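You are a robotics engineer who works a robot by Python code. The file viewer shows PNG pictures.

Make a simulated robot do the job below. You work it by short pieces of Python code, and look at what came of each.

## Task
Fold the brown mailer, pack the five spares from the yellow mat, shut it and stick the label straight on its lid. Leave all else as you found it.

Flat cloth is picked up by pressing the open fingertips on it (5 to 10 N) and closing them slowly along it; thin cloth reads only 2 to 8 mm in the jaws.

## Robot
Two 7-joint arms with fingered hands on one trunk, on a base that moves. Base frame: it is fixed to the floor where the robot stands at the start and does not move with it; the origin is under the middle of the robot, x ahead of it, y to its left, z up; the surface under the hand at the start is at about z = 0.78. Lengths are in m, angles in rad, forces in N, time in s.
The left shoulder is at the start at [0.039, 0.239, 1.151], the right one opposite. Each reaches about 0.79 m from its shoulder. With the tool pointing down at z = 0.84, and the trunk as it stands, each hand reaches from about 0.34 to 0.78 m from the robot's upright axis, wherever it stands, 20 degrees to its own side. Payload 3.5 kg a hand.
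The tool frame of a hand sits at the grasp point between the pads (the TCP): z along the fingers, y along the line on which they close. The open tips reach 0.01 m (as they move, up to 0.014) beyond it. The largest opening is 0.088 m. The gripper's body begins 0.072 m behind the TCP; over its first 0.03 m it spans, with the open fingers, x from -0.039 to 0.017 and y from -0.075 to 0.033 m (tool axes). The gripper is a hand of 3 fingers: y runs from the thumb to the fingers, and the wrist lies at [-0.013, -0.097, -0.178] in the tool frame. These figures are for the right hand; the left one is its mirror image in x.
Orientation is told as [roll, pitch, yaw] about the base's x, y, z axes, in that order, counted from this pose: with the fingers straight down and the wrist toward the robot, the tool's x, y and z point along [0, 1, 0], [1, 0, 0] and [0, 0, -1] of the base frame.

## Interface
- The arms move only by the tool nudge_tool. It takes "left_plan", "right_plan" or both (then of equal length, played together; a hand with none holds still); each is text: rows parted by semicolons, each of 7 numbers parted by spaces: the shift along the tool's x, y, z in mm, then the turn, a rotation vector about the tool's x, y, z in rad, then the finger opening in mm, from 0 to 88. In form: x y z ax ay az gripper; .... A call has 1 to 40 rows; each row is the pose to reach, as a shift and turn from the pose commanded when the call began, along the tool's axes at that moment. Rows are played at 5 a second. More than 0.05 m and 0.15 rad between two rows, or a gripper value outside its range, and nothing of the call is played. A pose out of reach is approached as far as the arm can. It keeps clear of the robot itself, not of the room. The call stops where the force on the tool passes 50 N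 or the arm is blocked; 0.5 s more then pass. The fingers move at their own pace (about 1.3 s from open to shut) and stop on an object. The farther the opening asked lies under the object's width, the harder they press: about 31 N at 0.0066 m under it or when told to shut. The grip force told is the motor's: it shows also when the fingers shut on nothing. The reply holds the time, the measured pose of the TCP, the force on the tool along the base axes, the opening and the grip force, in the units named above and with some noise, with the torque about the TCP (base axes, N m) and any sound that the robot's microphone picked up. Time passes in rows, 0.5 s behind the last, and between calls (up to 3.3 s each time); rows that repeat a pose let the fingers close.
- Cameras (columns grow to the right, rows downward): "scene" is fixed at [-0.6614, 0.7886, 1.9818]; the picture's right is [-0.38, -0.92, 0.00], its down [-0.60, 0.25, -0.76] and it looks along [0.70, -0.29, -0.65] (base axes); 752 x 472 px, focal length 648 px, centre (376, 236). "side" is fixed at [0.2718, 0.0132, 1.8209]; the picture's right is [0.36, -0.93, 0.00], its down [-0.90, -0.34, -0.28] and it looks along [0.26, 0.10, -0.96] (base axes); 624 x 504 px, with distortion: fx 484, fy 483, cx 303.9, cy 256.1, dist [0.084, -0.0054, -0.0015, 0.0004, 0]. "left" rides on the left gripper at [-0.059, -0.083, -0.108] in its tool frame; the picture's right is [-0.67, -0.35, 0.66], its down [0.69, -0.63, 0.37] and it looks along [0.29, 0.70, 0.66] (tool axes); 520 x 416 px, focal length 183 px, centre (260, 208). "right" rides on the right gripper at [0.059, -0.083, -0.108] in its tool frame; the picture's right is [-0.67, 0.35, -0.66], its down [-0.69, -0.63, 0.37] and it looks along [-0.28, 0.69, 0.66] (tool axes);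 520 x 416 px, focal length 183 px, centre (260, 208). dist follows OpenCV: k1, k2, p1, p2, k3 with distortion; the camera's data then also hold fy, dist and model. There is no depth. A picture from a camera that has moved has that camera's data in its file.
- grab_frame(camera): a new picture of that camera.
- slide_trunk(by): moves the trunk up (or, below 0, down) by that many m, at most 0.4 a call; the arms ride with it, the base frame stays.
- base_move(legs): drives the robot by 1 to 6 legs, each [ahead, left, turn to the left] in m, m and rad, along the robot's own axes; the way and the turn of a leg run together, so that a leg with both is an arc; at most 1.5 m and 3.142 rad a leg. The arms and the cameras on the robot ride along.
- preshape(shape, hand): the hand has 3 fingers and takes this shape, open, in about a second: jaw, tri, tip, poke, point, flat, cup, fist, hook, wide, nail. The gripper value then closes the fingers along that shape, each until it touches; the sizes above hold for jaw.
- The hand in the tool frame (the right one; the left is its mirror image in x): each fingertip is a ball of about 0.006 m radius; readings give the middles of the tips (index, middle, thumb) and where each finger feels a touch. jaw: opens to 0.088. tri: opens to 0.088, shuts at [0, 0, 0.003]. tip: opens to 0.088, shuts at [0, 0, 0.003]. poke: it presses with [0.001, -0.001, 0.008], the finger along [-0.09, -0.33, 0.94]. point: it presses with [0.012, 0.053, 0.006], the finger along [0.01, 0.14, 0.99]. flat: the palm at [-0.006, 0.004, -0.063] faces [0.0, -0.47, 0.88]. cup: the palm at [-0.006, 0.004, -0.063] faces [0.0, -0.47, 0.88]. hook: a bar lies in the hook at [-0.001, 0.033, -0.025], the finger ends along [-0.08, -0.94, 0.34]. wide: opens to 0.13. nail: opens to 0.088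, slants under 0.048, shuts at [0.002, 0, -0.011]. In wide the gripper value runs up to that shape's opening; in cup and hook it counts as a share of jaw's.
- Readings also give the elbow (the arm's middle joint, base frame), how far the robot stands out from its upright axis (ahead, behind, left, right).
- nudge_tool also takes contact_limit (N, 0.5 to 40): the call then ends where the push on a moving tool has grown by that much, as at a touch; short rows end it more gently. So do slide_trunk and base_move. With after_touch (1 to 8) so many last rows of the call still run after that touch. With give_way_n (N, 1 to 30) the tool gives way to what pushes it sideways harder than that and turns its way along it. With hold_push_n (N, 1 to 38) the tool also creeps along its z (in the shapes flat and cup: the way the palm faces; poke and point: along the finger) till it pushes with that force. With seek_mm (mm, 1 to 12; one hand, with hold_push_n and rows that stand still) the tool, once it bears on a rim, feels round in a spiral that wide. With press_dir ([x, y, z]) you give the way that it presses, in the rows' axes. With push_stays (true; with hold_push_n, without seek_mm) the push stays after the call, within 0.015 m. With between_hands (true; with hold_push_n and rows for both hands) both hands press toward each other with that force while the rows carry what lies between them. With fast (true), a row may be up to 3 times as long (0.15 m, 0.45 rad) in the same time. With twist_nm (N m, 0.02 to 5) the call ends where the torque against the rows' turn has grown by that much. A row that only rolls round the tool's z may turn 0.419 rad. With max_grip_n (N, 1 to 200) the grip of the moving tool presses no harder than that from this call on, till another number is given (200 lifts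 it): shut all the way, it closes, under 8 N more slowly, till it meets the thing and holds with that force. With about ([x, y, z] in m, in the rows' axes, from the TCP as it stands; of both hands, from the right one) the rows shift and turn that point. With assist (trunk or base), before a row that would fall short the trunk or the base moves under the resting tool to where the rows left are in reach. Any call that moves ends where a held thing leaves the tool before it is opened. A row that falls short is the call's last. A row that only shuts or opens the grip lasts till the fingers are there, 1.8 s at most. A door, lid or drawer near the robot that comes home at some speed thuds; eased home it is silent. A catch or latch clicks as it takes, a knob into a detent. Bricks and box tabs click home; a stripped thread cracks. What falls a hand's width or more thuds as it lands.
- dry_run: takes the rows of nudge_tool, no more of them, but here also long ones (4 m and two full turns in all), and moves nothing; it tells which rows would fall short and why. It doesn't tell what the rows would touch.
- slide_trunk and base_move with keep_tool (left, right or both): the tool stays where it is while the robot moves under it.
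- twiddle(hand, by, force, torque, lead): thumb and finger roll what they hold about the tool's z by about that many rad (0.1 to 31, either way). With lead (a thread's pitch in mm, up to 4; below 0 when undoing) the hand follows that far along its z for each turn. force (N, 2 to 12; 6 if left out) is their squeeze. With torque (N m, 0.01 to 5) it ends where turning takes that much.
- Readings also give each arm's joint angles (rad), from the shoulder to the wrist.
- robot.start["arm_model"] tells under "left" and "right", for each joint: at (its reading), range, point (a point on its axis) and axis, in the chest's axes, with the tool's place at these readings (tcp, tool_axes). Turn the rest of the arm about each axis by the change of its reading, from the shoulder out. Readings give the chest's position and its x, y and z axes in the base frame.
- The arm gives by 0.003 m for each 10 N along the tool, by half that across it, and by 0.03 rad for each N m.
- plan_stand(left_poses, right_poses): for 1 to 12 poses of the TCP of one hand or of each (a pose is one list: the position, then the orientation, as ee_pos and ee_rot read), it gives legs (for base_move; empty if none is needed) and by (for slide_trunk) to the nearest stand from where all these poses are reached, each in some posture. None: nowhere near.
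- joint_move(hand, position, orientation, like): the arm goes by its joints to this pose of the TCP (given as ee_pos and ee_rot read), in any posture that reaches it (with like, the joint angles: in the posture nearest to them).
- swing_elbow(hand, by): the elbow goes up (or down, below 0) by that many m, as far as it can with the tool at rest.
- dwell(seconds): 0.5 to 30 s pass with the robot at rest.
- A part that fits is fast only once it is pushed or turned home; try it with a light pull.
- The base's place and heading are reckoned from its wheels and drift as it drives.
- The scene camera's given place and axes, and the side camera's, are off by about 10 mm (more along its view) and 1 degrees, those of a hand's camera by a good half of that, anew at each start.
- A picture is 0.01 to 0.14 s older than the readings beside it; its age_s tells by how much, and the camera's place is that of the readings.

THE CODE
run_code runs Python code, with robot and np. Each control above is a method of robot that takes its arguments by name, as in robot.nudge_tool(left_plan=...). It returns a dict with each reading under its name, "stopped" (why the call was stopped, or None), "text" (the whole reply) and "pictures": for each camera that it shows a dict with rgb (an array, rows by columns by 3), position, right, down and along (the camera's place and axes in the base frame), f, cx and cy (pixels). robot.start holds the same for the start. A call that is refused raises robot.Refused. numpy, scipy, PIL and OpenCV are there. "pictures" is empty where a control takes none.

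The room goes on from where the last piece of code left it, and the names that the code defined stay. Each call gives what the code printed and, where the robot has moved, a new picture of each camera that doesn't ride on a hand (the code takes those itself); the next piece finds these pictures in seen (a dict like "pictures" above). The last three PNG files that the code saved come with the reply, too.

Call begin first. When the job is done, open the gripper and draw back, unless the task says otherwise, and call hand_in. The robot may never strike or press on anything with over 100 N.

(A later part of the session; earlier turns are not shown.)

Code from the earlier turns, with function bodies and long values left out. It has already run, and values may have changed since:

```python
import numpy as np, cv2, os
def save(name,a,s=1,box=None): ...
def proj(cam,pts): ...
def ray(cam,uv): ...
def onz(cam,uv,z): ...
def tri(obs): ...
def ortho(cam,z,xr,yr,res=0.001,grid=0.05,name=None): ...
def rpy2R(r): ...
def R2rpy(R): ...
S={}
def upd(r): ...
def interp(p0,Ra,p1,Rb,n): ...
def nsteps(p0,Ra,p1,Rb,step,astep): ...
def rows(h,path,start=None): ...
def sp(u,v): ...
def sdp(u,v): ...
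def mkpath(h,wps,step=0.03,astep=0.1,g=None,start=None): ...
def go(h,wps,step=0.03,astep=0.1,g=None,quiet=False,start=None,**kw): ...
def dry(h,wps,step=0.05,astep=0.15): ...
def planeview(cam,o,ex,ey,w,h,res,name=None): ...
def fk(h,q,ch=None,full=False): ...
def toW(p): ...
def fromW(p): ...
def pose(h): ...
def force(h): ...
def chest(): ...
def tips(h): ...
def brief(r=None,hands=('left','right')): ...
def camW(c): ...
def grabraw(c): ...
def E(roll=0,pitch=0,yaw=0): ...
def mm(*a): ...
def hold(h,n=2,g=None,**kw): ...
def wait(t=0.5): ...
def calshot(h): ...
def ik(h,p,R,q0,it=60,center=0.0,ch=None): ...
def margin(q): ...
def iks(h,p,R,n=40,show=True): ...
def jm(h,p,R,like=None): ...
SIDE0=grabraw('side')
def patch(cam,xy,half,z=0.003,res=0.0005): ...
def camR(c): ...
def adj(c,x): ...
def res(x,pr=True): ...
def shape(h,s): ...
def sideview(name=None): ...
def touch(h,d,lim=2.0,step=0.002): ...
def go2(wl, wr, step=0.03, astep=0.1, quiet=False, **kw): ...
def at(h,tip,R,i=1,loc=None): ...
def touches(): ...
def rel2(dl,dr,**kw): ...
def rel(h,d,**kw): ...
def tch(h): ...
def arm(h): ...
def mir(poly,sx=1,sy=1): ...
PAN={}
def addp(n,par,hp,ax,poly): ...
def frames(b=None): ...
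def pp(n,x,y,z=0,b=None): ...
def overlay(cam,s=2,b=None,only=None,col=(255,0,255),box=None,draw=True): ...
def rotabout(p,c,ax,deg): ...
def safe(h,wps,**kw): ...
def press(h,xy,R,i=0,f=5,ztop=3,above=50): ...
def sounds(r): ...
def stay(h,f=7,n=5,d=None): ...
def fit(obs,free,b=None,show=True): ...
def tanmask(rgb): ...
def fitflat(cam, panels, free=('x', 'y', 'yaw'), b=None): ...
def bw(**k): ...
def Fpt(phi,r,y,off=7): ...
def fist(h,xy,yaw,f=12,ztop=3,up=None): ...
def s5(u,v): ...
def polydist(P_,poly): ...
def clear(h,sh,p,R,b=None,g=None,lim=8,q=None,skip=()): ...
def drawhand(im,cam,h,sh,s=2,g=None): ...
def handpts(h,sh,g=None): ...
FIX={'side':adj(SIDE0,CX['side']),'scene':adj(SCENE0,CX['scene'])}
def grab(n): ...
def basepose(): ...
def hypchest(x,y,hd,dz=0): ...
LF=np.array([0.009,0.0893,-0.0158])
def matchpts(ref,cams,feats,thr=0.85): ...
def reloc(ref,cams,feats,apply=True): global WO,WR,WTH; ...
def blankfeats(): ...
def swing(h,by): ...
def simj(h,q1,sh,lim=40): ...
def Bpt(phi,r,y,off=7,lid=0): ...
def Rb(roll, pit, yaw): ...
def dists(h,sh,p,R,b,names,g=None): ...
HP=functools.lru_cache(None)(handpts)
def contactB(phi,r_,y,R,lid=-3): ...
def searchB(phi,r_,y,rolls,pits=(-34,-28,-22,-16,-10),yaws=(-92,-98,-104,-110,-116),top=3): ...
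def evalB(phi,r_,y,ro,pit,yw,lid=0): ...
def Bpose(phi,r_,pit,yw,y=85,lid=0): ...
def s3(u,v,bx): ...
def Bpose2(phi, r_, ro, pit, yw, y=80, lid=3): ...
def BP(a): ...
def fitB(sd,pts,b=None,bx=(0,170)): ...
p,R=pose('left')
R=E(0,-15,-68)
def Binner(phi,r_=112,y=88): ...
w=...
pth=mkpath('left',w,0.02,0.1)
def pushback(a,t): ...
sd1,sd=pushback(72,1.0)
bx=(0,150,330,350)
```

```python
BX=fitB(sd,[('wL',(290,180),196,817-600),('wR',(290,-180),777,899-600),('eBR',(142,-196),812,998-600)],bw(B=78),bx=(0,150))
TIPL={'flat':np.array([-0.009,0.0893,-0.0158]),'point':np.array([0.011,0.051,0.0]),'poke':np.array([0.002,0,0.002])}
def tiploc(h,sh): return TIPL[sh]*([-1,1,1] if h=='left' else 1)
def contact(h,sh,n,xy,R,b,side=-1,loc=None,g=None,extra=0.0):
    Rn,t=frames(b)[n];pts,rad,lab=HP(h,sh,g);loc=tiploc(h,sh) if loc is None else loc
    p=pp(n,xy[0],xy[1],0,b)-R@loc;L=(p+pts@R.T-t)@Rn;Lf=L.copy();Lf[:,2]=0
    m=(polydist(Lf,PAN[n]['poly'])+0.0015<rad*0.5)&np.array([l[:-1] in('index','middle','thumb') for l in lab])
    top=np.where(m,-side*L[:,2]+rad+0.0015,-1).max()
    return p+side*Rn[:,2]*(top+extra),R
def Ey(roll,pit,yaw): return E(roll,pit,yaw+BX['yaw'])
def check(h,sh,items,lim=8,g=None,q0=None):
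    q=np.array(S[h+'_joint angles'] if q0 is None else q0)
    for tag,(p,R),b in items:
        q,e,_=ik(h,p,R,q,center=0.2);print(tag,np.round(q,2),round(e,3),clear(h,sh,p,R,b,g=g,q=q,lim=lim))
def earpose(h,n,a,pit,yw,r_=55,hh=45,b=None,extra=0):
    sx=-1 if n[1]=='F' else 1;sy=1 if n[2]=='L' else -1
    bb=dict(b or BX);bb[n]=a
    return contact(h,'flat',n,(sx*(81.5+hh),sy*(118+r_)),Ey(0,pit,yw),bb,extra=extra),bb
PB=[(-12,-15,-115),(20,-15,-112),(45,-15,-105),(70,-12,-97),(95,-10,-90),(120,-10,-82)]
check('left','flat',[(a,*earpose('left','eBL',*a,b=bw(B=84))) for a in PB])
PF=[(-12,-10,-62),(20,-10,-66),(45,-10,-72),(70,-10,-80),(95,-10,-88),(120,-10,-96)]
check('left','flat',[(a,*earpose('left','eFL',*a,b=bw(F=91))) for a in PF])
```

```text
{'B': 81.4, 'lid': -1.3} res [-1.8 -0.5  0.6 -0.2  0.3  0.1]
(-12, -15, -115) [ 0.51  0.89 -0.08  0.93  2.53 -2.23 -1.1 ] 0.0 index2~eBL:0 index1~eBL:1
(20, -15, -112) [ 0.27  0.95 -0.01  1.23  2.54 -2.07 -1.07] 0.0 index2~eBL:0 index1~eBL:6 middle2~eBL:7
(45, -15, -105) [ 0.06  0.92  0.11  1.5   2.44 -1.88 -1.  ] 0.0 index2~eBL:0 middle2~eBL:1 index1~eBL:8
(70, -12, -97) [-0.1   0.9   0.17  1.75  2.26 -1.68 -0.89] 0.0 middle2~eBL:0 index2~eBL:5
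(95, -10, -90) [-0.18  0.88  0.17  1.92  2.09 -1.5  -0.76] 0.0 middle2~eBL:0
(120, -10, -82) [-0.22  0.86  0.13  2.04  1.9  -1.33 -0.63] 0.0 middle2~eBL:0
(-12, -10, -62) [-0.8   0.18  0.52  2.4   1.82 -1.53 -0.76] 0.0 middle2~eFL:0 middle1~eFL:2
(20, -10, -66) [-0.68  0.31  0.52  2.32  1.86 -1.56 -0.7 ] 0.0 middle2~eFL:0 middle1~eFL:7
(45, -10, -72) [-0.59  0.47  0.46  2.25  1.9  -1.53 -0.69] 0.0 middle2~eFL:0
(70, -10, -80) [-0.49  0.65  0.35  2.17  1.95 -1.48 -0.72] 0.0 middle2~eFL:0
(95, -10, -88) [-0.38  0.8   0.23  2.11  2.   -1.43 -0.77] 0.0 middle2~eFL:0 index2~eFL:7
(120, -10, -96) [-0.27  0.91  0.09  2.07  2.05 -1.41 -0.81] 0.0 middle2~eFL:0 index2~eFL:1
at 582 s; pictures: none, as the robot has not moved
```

```python
def pathcheck(h,sh,wps,lim=6,b=None,g=None):
    q=np.array(S[h+'_joint angles']);bad=0
    for p,R,_ in mkpath(h,wps,0.012,0.08):
        c_=clear(h,sh,p,R,b,g=g,lim=lim)
        if c_: print('  !',np.round(p*1000),c_[:150]);bad+=1
    return bad
e0=earpose('left','eFL',*PF[0],b=bw(F=91))[0]
w=[at('left',mm(-20,150,130),Ey(0,-8,-72),loc=LF),(e0[0]+mm(0,0,75),e0[1]),e0]
print(pathcheck('left','flat',w),dry('left',w))
safe('left',w,step=0.012,quiet=True)
for a in PF[1:]:
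    r=go('left',[earpose('left','eFL',*a,b=bw(F=91))[0]],step=0.004,astep=0.02,quiet=True)
    print(a[0],np.round(tips('left')[1]*1000,1),np.round(force('left'),1),np.round(force('right'),1),tch('left'))
    if r['stopped'] or np.linalg.norm(force('left'))>6: break
wait(2);sd1=grab('side')
go('left',[earpose('left','eFL',*a,b=bw(F=91))[0] for a in [(95,-10,-88),(65,-10,-80)]],step=0.003,astep=0.02,quiet=True);wait(1);sd=grab('side')
bx=(20,240,220,380)
save('a.png',np.vstack([overlay(sd1,4,bw(F=91,eFL=120),box=bx,only=['base','F','eFL']),overlay(sd,4,bw(F=91,eFL=90),box=bx,only=['base','F','eFL'])]))
cr=grab('right');save('b.png',overlay(cr,2,bw(F=91,eFL=90)))
```

```text
0 left hand would fall short: row 5 (row 5: joint 1, 4 at its end (1 is at the shoulder); short by 0.038 m and 0.052 rad; another posture of the arm reaches the last pose; with assist the robot looks for a place from which the rows are in reach)
left fingertips at the last pose, as now bent (base frame): [[0.188, 0.465, 0.83], [0.208, 0.471, 0.827], [0.146, 0.478, 0.841]]
   >> left hand out of reach, approached as far as the arm can: row 16 (row 16: joint 4 at its end (1 is at the shoulder); short by 0.009 m and 0.017 rad)
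20 [-103.6  164.8   47.7] [-0.1  0.1  0.4] [ 2.6  1.2 15. ] [[-0.007, 0.0848, -0.0205], [0.0037, 0.0693, -0.0347], None]
45 [-86.5 157.   46.5] [-5.2  8.6 -1.4] [ 2.1  0.2 15.8] [[-0.0106, 0.0866, -0.0198], [0.0042, 0.0694, -0.0354], None]
at 602 s; pictures: scene, side, a.png, b.png
```

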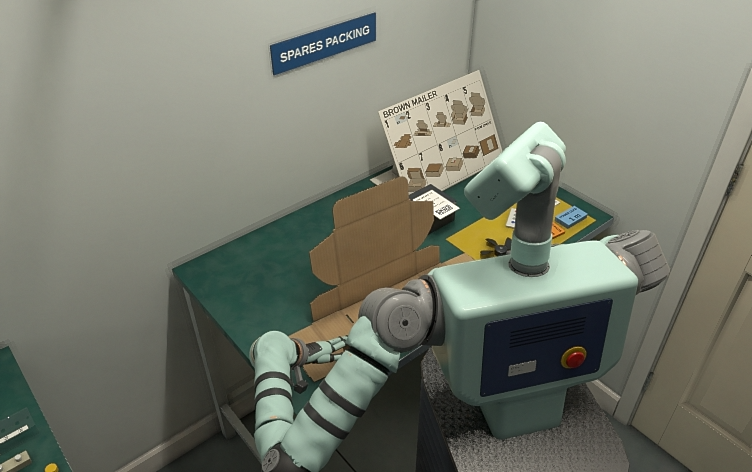

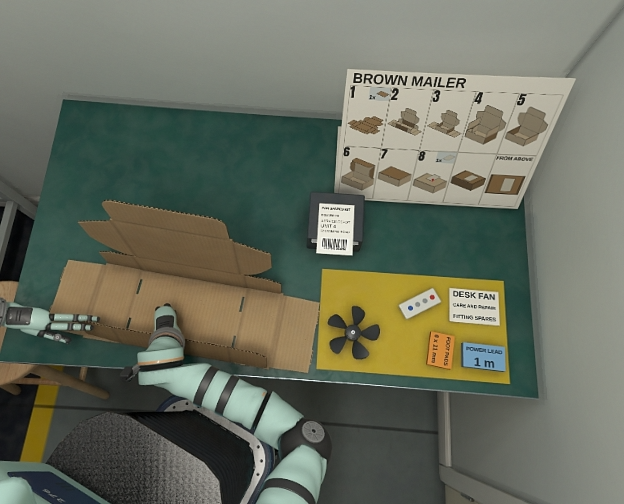

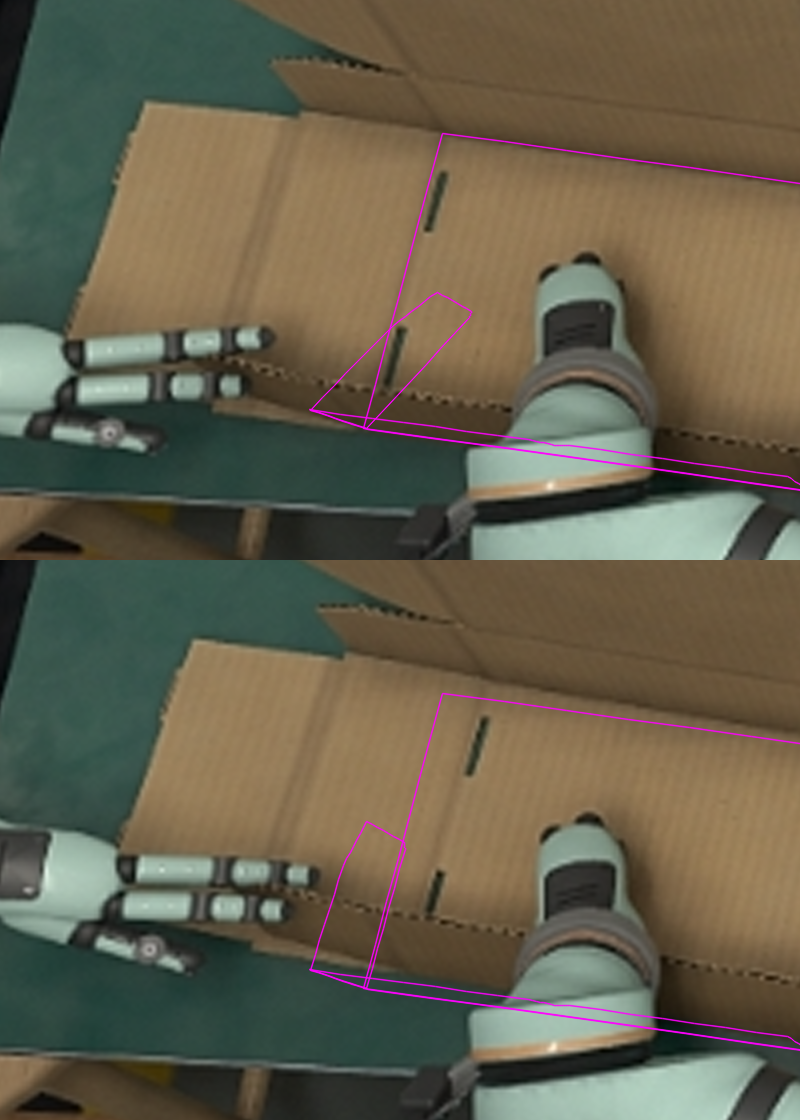

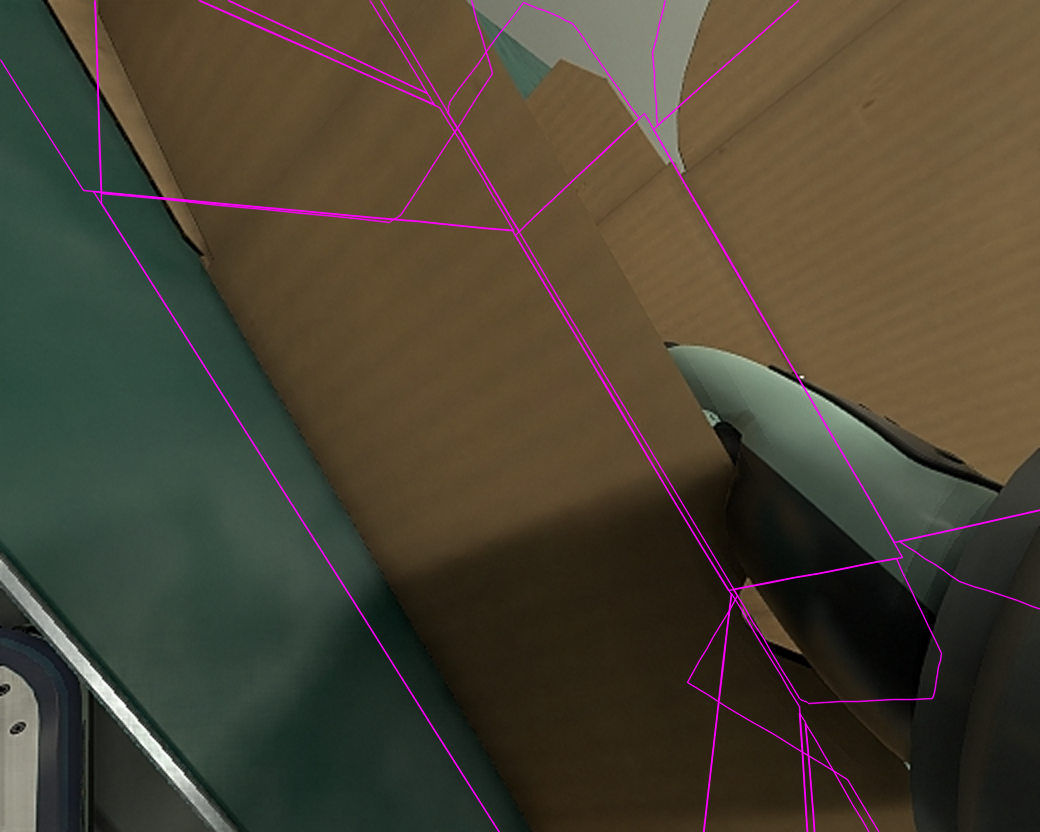

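```python
brief();touches()
p,R=pose('left')
r=go('left',[(p+mm(-8,60,2),R)],step=0.004);touches();wait(1)
sd=grab('side');cr=grab('right');BX.update(y=-35,x=-45,yaw=-5,F=95,eFL=10);BX=fitflat(sd,['iL','iR'])
save('a.png',overlay(sd,3,box=(0,170,420,400)));save('b.png',overlay(cr))
d=np.abs(sd['rgb'].astype(int)-SIDE0['rgb'].astype(int)).astype(np.uint8);save('c.png',np.clip(d.astype(int)*3,0,255).astype(np.uint8),2,(280,170,560,400))
```

```text
left p [-87.5 217.7  14. ] rpy [ -0.2 -10.2 -84.7] F [-2.5 -5.5  6.5] w 0.0 gf 0.2
right p [-62.3  -4.7  -8. ] rpy [-0.1 -2.5 15.1] F [ 2.2 -1.  16.3] w 0.0 gf 0.1
['left_touch: [[-0.0071, 0.0917, -0.0291], [0.0049, 0.0693, -0.0344], -]', 'right_touch: [-, -, [0.0125, 0.0143, -0.0107]]']
left p [-94.6 279.9  14.1] rpy [ -0.4  -9.6 -83.5] F [-0.5 -0.2  0.4] w 0.0807 gf 0.1
['right_touch: [-, -, [0.0127, 0.0128, -0.0095]]']
{'x': -42.65, 'y': -31.75, 'yaw': -6.19} 41 rms 0.23
at 607 s; pictures: scene, side, a.png, b.png, c.png
```

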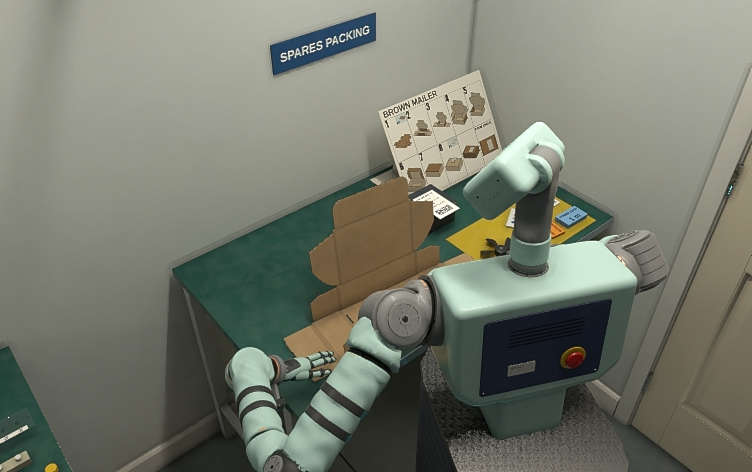

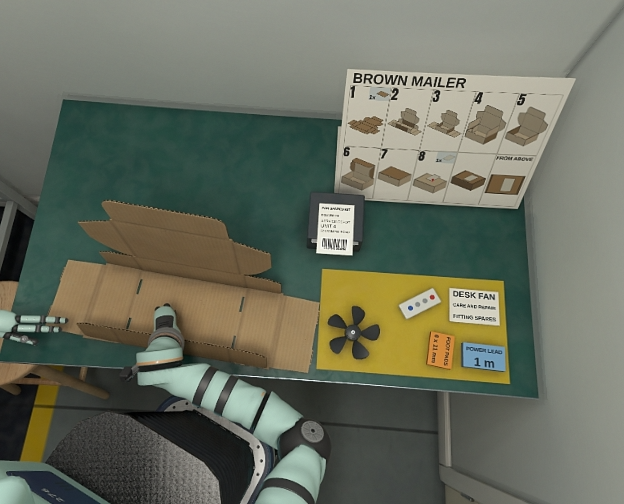

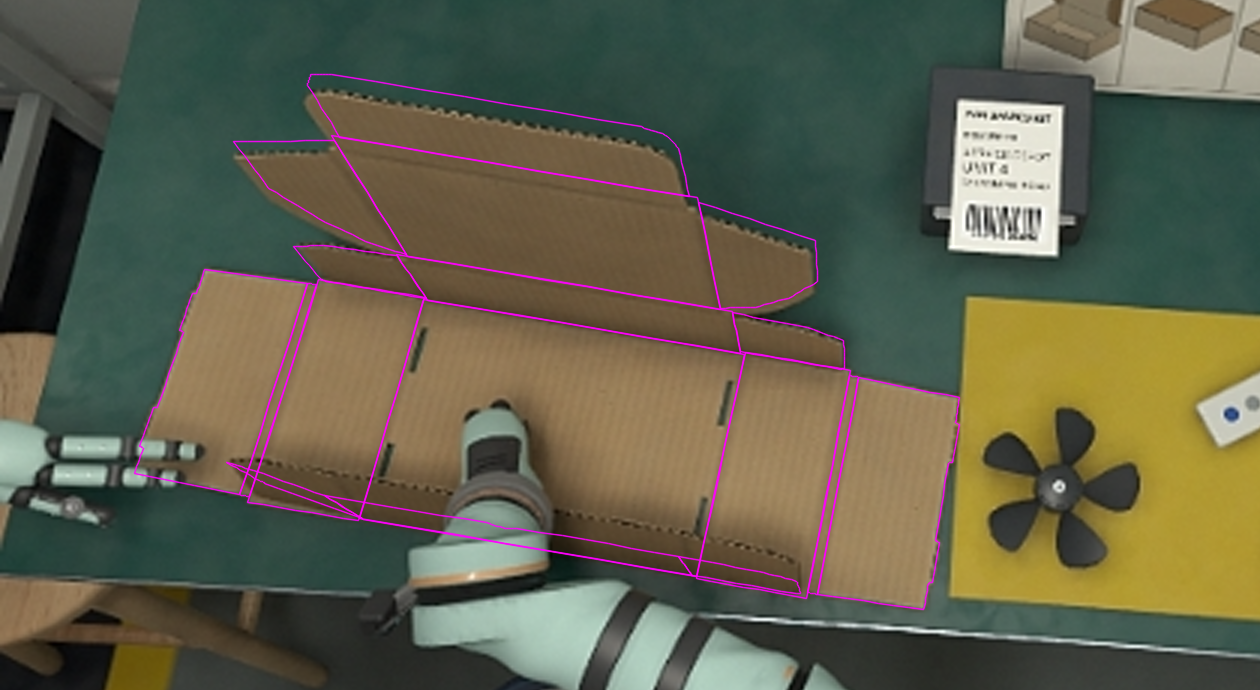

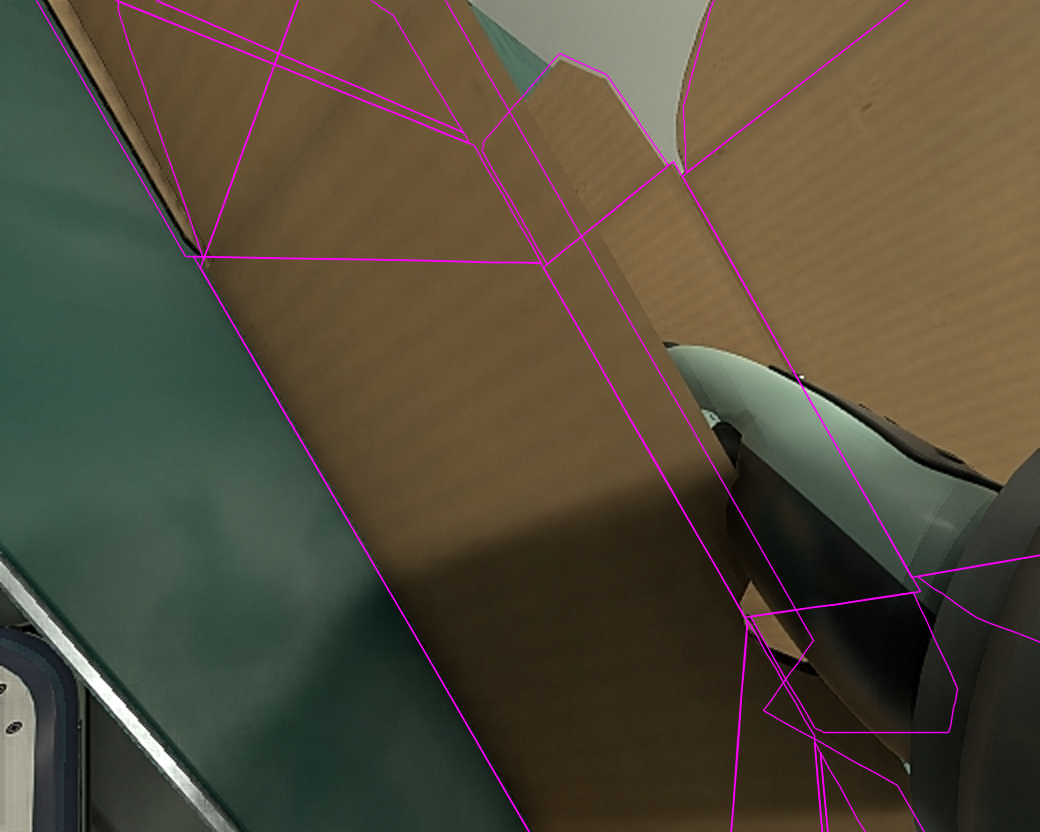

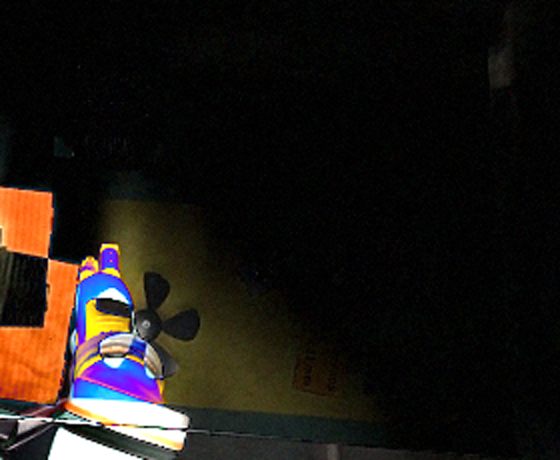

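```python
class Abort(Exception): pass
def safe(h,wps,**kw):
    r=go(h,wps,**kw)
    if r['stopped'] or 'out of reach' in r['text']: raise Abort(r['stopped'] or 'out of reach')
    return r
def safe2(a,b,**kw):
    r=go2(a,b,**kw)
    if r['stopped'] or 'out of reach' in r['text']: raise Abort(r['stopped'] or 'out of reach')
    return r
BX=fit([(sd,'F',(-159,-118),s3(690,533,(0,170))),(sd,'eFL',(-154.5,171),s3(262,460,(0,170))),(sd,'wL',(290,180),s3(234,157,(0,170))),(sd,'wR',(290,-180),s3(812,249,(0,170)))],['F','eFL','B'],bw(lid=2))
safe('left',[at('left',mm(-40,260,170),E(0,0,-80),loc=LF)],step=0.015);arm('left')
p=pose('right')[0]
safe('right',[(p+mm(12,0,30),E(0,0,10)),(p+mm(10,0,140),E(0,0,5))],step=0.01);shape('right','jaw')
gp=pp('F',-(81.5+50),0);R=E(0,10,BX['yaw']);print(gp)
safe('right',[(gp+mm(10,0,75),R,40),(gp,R,40)],step=0.015);wait(0.5);safe('right',[(gp,R,40)],quiet=True)
hold('right',7,0,max_grip_n=18);brief(hands=['right']);touches()
```

```text
{'F': 107.2, 'eFL': 2.9, 'B': 81.5} res [-2.1 -0.5 -1.5 -0.8 -1.9 -1.6  0.1  0.8]
left p [-65.8 347.5 154.6] rpy [ -0.   -0.2 -79.9] F [ 0.5 -0.4 -0.4] w 0.0807 gf 0.0
left q [-0.887, 1.045, 0.934, 2.128, 2.438, -1.555, -0.658] elbow [-351.  514.  324.] wrist [-72. 444. 334.]
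right p [-51.3  -4.8 127.3] rpy [-0.4  0.5  5.1] F [ 0.1 -0.3  0.2] w 0.0 gf 0.0
[-0.109  -0.0246  0.0493]
right p [-109.4  -24.6   47.7] rpy [ 0.2  9.9 -6.2] F [-0.4  0.  -0.4] w 0.0404 gf 0.0
right p [-109.3  -24.9   49.7] rpy [ 0.1  9.8 -6.2] F [ 0.5 -0.1 -0.1] w 0.0 gf 18.2
['right_touch: [[0.005, -0.0048, 0.003], [-0.0082, -0.0049, 0.0029], [0.0011, -0.0085, 0.0005]]']
at 621 s; pictures: scene, side
```

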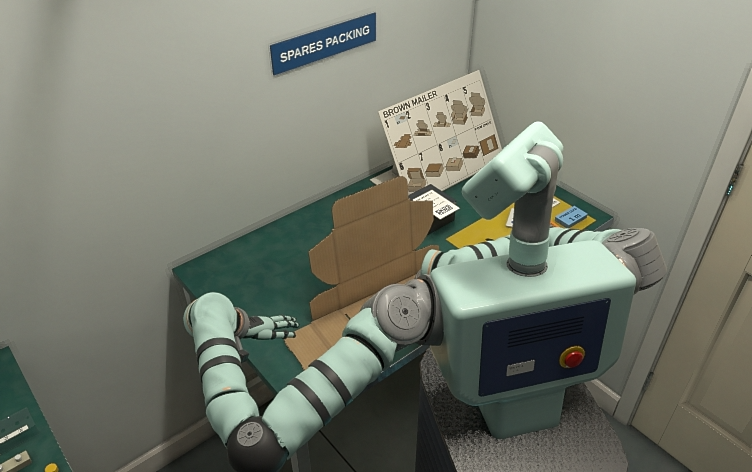

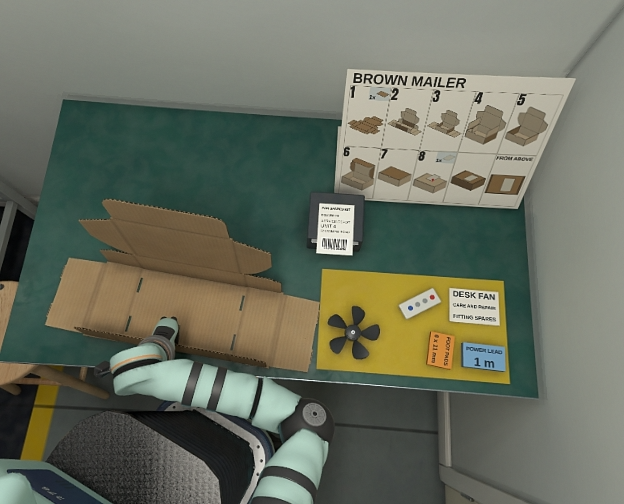

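```python
p=pose('right')[0]
safe('right',[(p+mm(0,0,6),None),(p+mm(0,30,6),E(0,10,0)),(p+mm(-4,42,6),E(0,10,3)),(p+mm(-4,42,0),E(0,10,3))],step=0.004,astep=0.02)
hold('right',4,40);safe('right',[(pose('right')[0]+mm(10,0,90),E(0,5,5)),(mm(-70,-160,170),E(0,5,25))],step=0.02);wait(0.5)
sd=grab('side');BX.update(x=-46,y=5,yaw=-2,F=102);BX=fitflat(sd,['iL','iR']);save('a.png',overlay(sd,3,box=(0,170,420,400)))
```

```text
right p [-112.5   18.3   49.5] rpy [-0.1 10.3  3.2] F [-0.5 -1.6 -0.5] w 0.0 gf 18.5
right p [ -70.6 -162.4  171.2] rpy [-0.1  4.9 25. ] F [-0.3 -0.1 -0.5] w 0.0403 gf 0.1
numpy/_core/fromnumeric.py:3860: RuntimeWarning: Mean of empty slice.
  return _methods._mean(a, axis=axis, dtype=dtype,
numpy/_core/_methods.py:144: RuntimeWarning: invalid value encountered in scalar divide
  ret = ret.dtype.type(ret / rcount)
{'x': -161.42, 'y': 31.55, 'yaw': -14.75} 0 rms nan
at 631 s; pictures: scene, side, a.png
```

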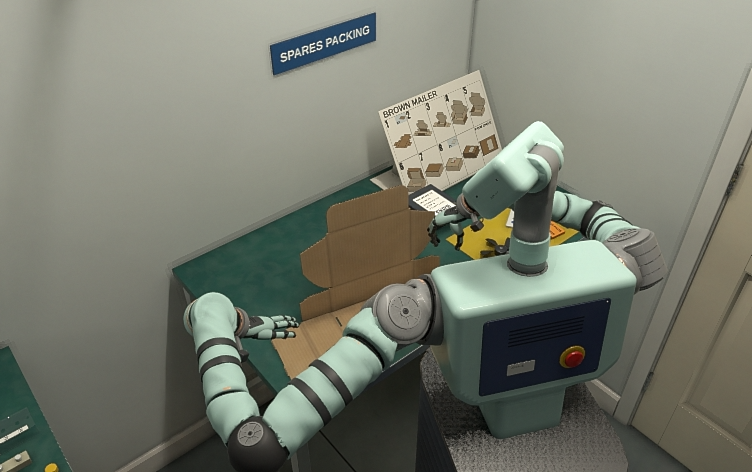

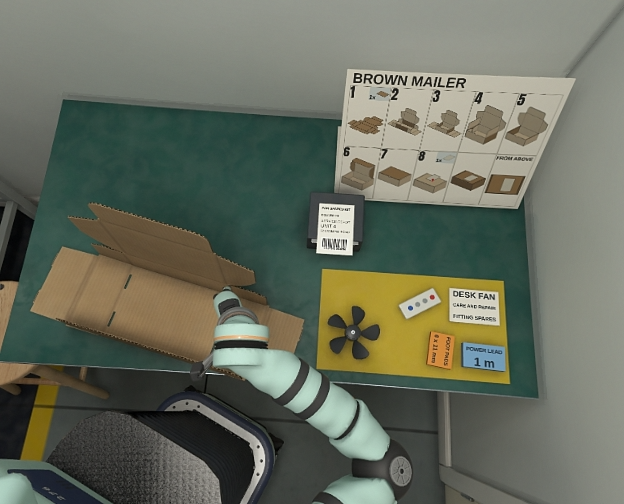

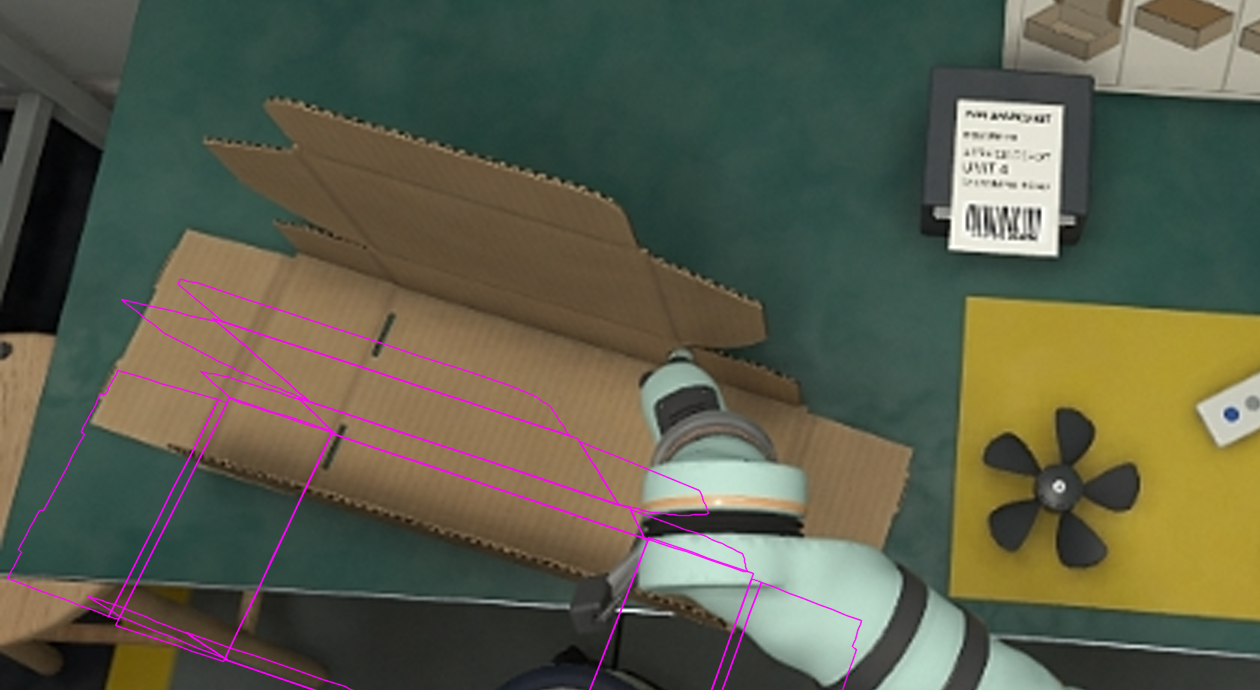

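```python
bx=(0,170)
BX.update(x=-46,y=0,yaw=-14,F=100)
BX=fit([(sd,'iL',(76.5,282.5),s3(188,229,bx)),(sd,'iL',(-76.5,282.5),s3(93,420,bx)),(sd,'iR',(76.5,-282.5),s3(912,450,bx)),(sd,'base',(43,115),s3(383,335,bx)),(sd,'base',(-43,115),s3(334,446,bx)),(sd,'wL',(290,180),s3(205,140,bx)),(sd,'wR',(290,-180),s3(762,304,bx)),(sd,'F',(-159,60),s3(388,515,bx))],['x','y','yaw','B','F'])
print(basepose())
for z in(-0.5,-0.6):
    print(z,[np.round(onz(sd,uv,z)[:2]*1000) for uv in [(160,405),(172,395),(195,392),(235,412),(268,438),(276,465),(262,500)]])
print('stool foot',onz(sd,(107,395),-0.78),onz(sd,(82,372),-0.7))
print('table corner',onz(FIX['scene'],(305,427),0),onz(FIX['scene'],(172,270),0),onz(sd,(64,100),0),onz(sd,(10,325),0))
save('a.png',overlay(sd,3,box=(0,170,420,504)));save('b.png',overlay(grab('left')))
```

```text
{'x': -46.5, 'y': -2.6, 'yaw': -12.9, 'B': 84.0, 'F': 94.7} res [  1.2   1.1   1.2   2.7   2.9  -1.1   1.8   0.6   2.2   0.9  -0.4   0.3   2.7   0.5 -10.9  -5. ]
(array([-0.4509,  0.0194]), np.float64(-25.26501150318221))
-0.5 [array([-242.,  131.]), array([-211.,  100.]), array([-199.,   32.]), array([-249.,  -96.]), array([-315., -202.]), array([-386., -232.]), array([-478., -200.])]
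-0.6 [array([-244.,  159.]), array([-212.,  125.]), array([-198.,   53.]), array([-252.,  -83.]), array([-322., -196.]), array([-398., -228.]), array([-496., -194.])]
stool foot [-0.2239  0.3998 -0.78  ] [-0.1524  0.4682 -0.7   ]
table corner [-0.1694  0.3383  0.    ] [0.458  0.3343 0.    ] [0.4633 0.3278 0.    ] [-0.0868  0.3284  0.    ]
at 631 s; pictures: a.png, b.png
```

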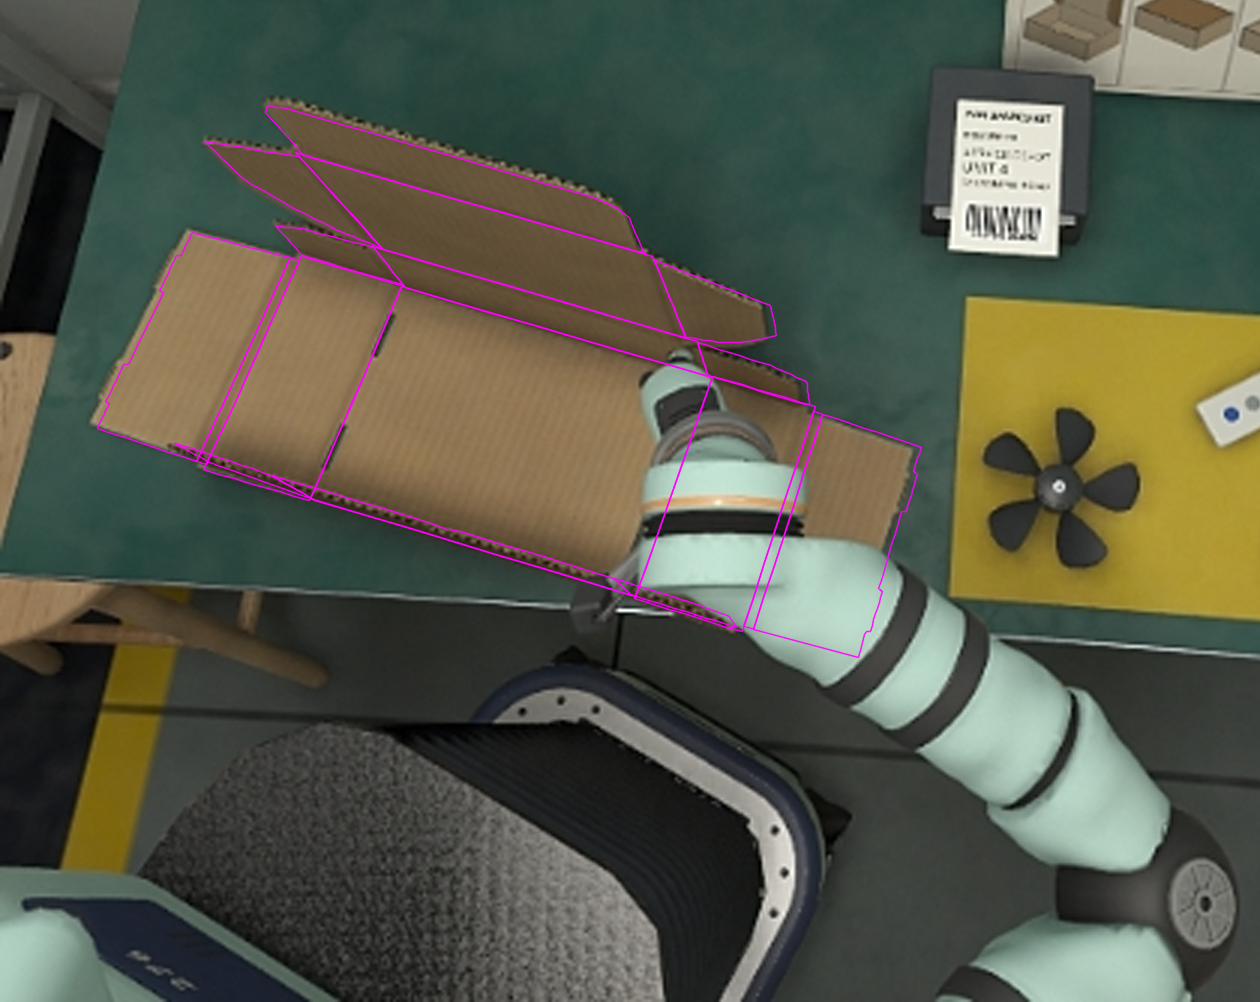

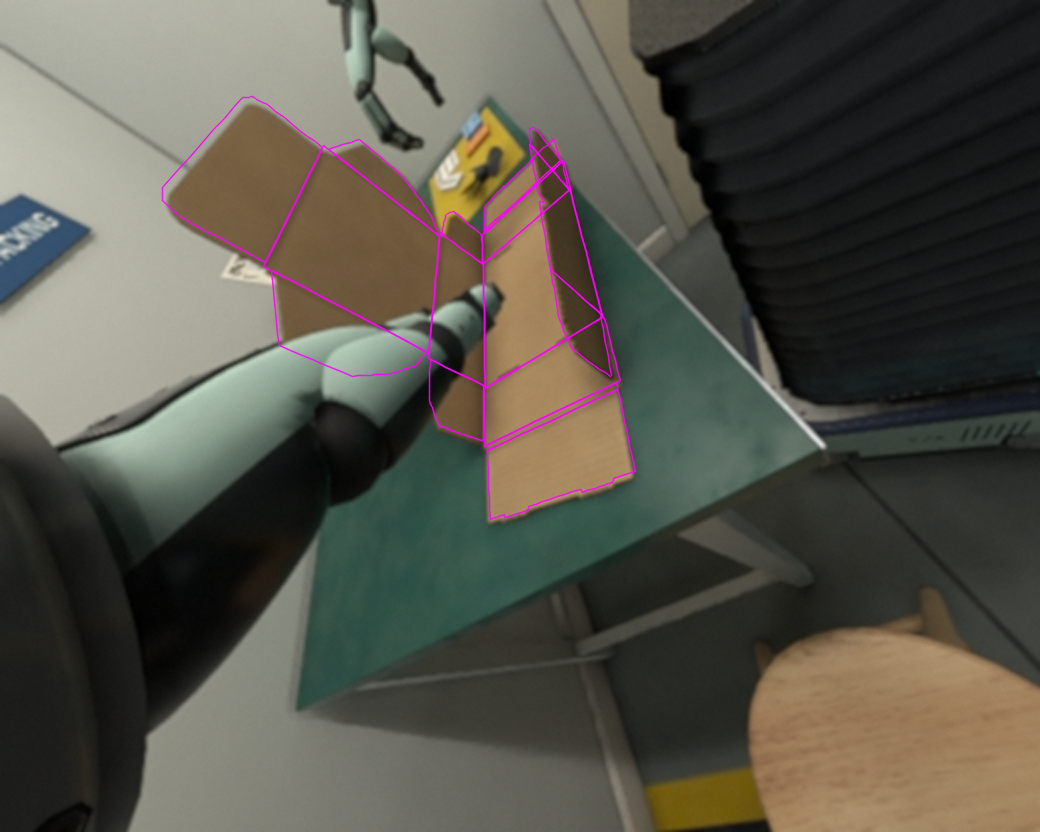

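```python
safe('right',[(mm(-140,-250,190),E(0,5,15))])
def drive_to(x,y,hd):
    b,a=basepose();d=np.array([x,y])/1000-b;c,s=np.cos(np.radians(a)),np.sin(np.radians(a))
    legs=[]
    if np.linalg.norm(d)>0.003: legs.append([float(d[0]*c+d[1]*s),float(-d[0]*s+d[1]*c),0])
    if abs(hd-a)>0.5: legs.append([0,0,float(np.radians(hd-a))])
    r=upd(robot.base_move(legs=legs));sounds(r);print(basepose(),r['stopped']);brief()
drive_to(-437,92,-13.5)
safe2([(mm(-30,300,170),E(0,5,-75))],[(mm(-130,-250,170),E(0,5,45))]);wait(0.7);arm('left');arm('right')
sd=grab('side');BX=fitflat(sd,['iL','iR'])
def feats2():
    L=[('base',43,115),('base',43,-115),('base',-43,115),('base',-43,-115),('iL',76,282),('iL',-76,282),('iR',76,-282),('iR',-76,-282)]
    return [pp(n,x,y,1) for n,x,y in L]+[mm(80,-322,1),mm(-139,-322,1)]
cr=grab('right');cl=grab('left');reloc(sd,[cr,cl],feats2())
save('a.png',overlay(grab('right')));save('b.png',overlay(sd,3,box=(0,170,420,400)))
```

```text
right p [-141.8 -250.   188.7] rpy [ 0.5  4.9 15. ] F [-0.5  0.2 -0.1] w 0.0403 gf 0.1
(array([-0.4346,  0.0885]), np.float64(-13.118306246408759)) None
left p [-129.4  491.5  153.1] rpy [ -0.1   0.1 -68. ] F [ 0.4 -0.3 -0.1] w 0.0807 gf 0.1
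right p [ -80.3 -107.4  188.9] rpy [ 0.3  5.  26.9] F [ 0.   0.8 -0.2] w 0.0403 gf 0.0
left p [-28.7 298.3 168.8] rpy [ -0.2   4.9 -75.2] F [ 0.1 -0.4  0.6] w 0.0807 gf 0.1
right p [-127.6 -252.4  169.8] rpy [ 0.1  5.  45.1] F [ 0.6  0.7 -0.7] w 0.0403 gf 0.1
left q [-0.312, 1.998, 0.197, 2.248, 2.293, -0.712, -0.466] elbow [-220.  565.  482.] wrist [-40. 378. 358.]
right q [0.354, 1.237, -0.07, 2.26, 1.984, -1.588, 0.271] elbow [-422. -448.  273.] wrist [-178. -322.  356.]
{'x': -45.88, 'y': 2.71, 'yaw': -13.36} 37 rms 0.41
10 shift [1.1 1.8] deg 0.44 med res 0.93
at 638 s; pictures: scene, side, a.png, b.png
```

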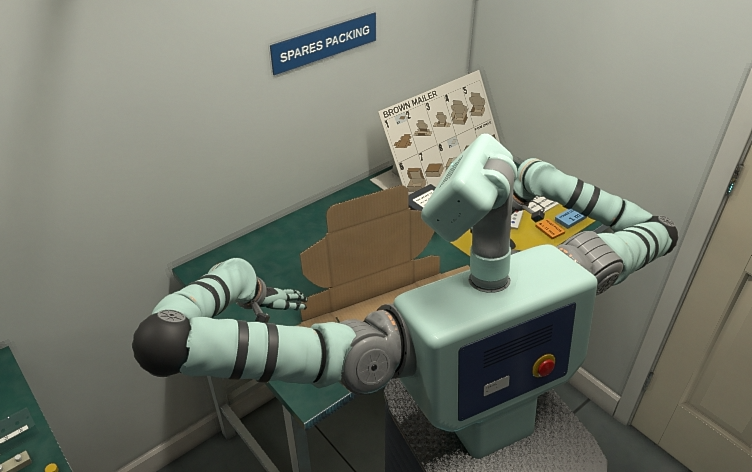

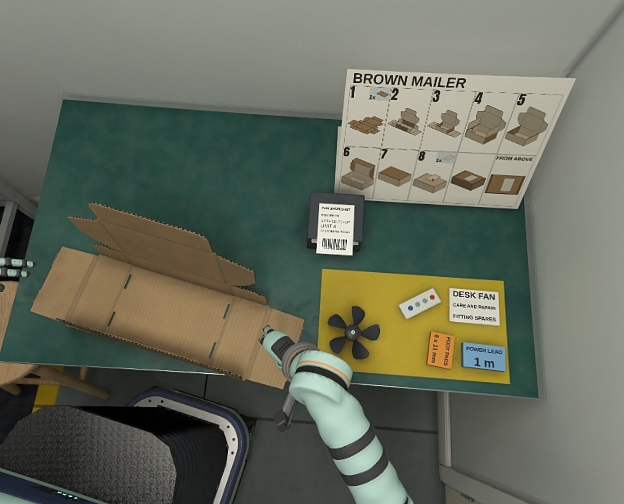

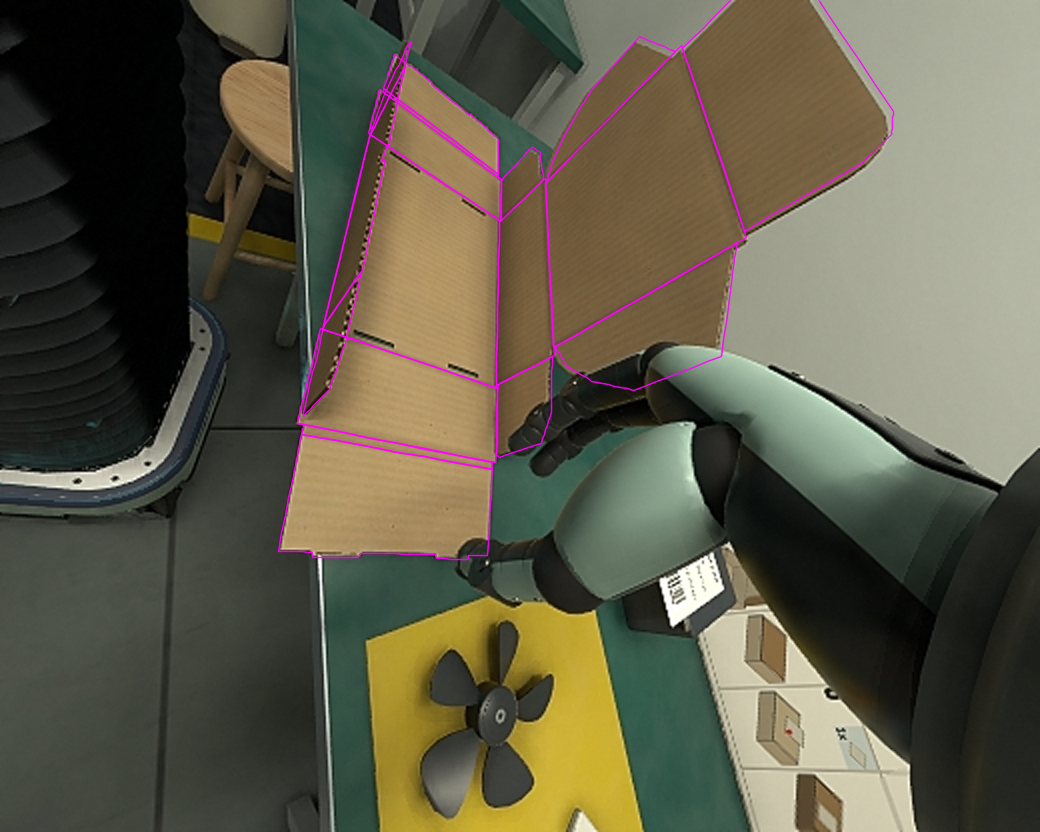

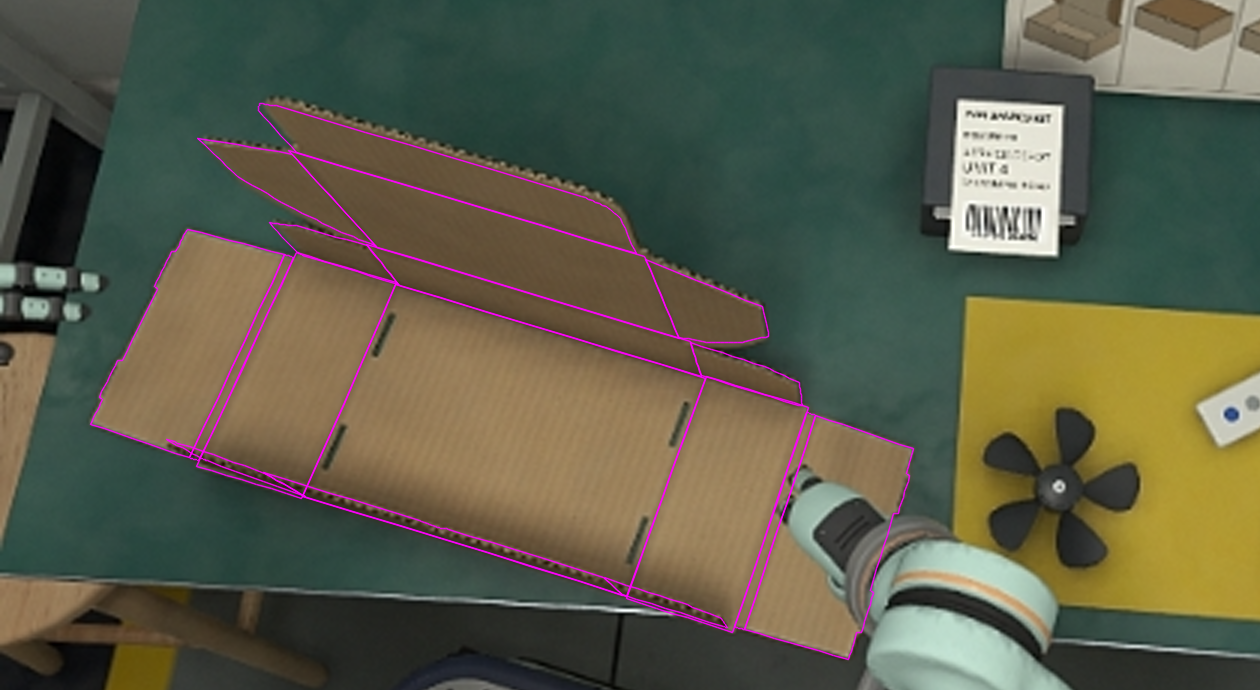

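```python
def B_(x,y,z):  # box frame (mm, z above table) -> W
    c,s=np.cos(np.radians(BX['yaw'])),np.sin(np.radians(BX['yaw']))
    return mm(BX['x']+c*x-s*y,BX['y']+s*x+c*y,z)
def toB(p):
    c,s=np.cos(np.radians(BX['yaw'])),np.sin(np.radians(BX['yaw']));d=np.array(p)*1000-[BX['x'],BX['y'],0]
    return np.round(np.stack([c*d[...,0]+s*d[...,1],-s*d[...,0]+c*d[...,1],d[...,2]],-1),1)
shape('left','fist')
RL=Ey(0,0,-80)
wl=[(B_(0,200,125),RL),(B_(5,40,100),RL),(B_(5,40,8),RL)]
print(pathcheck('left','fist',wl[:2],lim=10),dry('left',wl))
gp=pp('F',-(81.5+55),-55);RR=Ey(0,12,10)
wr=[(gp+mm(0,0,65),RR,40),(gp,RR,40),(pp('F',-(81.5+55),-55,0,bw(F=62)),RR,40)]
print(pathcheck('right','jaw',wr[:1],lim=10,g=40),dry('right',wr))
```

```text
0 left hand would fall short: row 5, 6, 7, 8, 9 (row 5: joint 1, 2 at its end (1 is at the shoulder); short by 0.032 m and 0.0 rad; another posture of the arm reaches the last pose; with assist the robot looks for a place from which the rows are in reach)
left fingertips at the last pose, as now bent (base frame): [[0.336, 0.387, 0.836], [0.348, 0.393, 0.833], [0.33, 0.364, 0.806]]
0 every row is in reach
right fingertips at the last pose, as now bent (base frame): [[0.258, 0.291, 0.822], [0.261, 0.278, 0.822], [0.209, 0.274, 0.834]]
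at 638 s; pictures: scene, side
```

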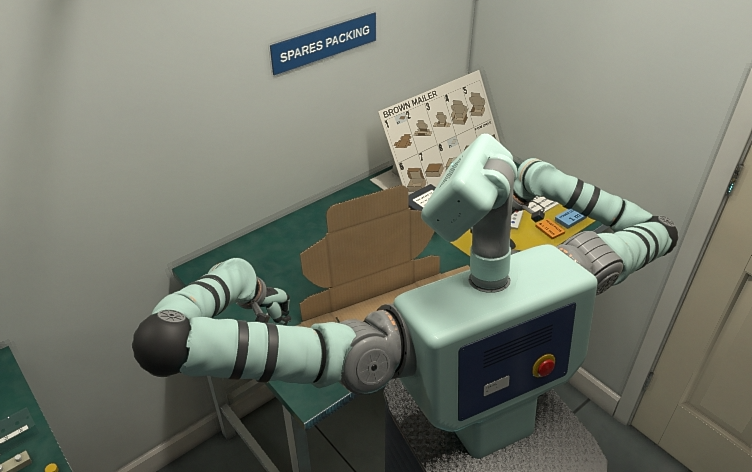

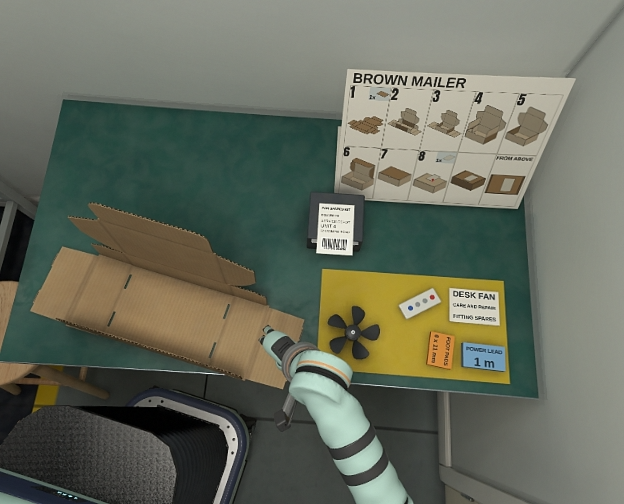

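```python
def tojm(h,p,R,seed=None,sh=None,lim=25,run=True,g=None):
    sh=sh or S[h+'_shape'];q0=np.array(S[h+'_joint angles'])
    q1,e,pts=ik(h,p,R,seed if seed is not None else [0.7,0.9,-0.7,1.9,1.8,-1.3,0.0],it=120,center=0.2)
    print('target',np.round(q1,2),round(e,4),'elbow',np.round(pts[3]*1000));bad=e>0.003
    for t in np.linspace(0,1,15):
        q=q0+t*(q1-q0);pp_,RR_=fk(h,q);c_=clear(h,sh,pp_,RR_,q=q,lim=lim,g=g)
        if c_: print('  %.2f'%t,np.round(pp_*1000),c_[:100]);bad=True
    if bad or not run: return False
    jm(h,p,R,q1);return True
ok=tojm('left',B_(-10,200,110),RL)
if ok:
    wl=[(B_(5,40,90),RL),(B_(5,40,8),RL)];print(dry('left',wl))
```

```text
target [ 0.57  1.22 -0.53  2.11  1.98 -1.29 -0.25] 0.0 elbow [-147.  537.  277.]
left p [ -9.7 199.  110.5] rpy [  0.1   0.1 -93.4] F [ 0.2 -0.1  0.6] w 0.0 gf 0.0
[0.595, 1.251, -0.546, 2.142, 1.981, -1.258, -0.241]
every row is in reach
left fingertips at the last pose, as now bent (base frame): [[0.337, 0.386, 0.836], [0.349, 0.391, 0.836], [0.331, 0.365, 0.804]]
at 640 s; pictures: scene, side
```

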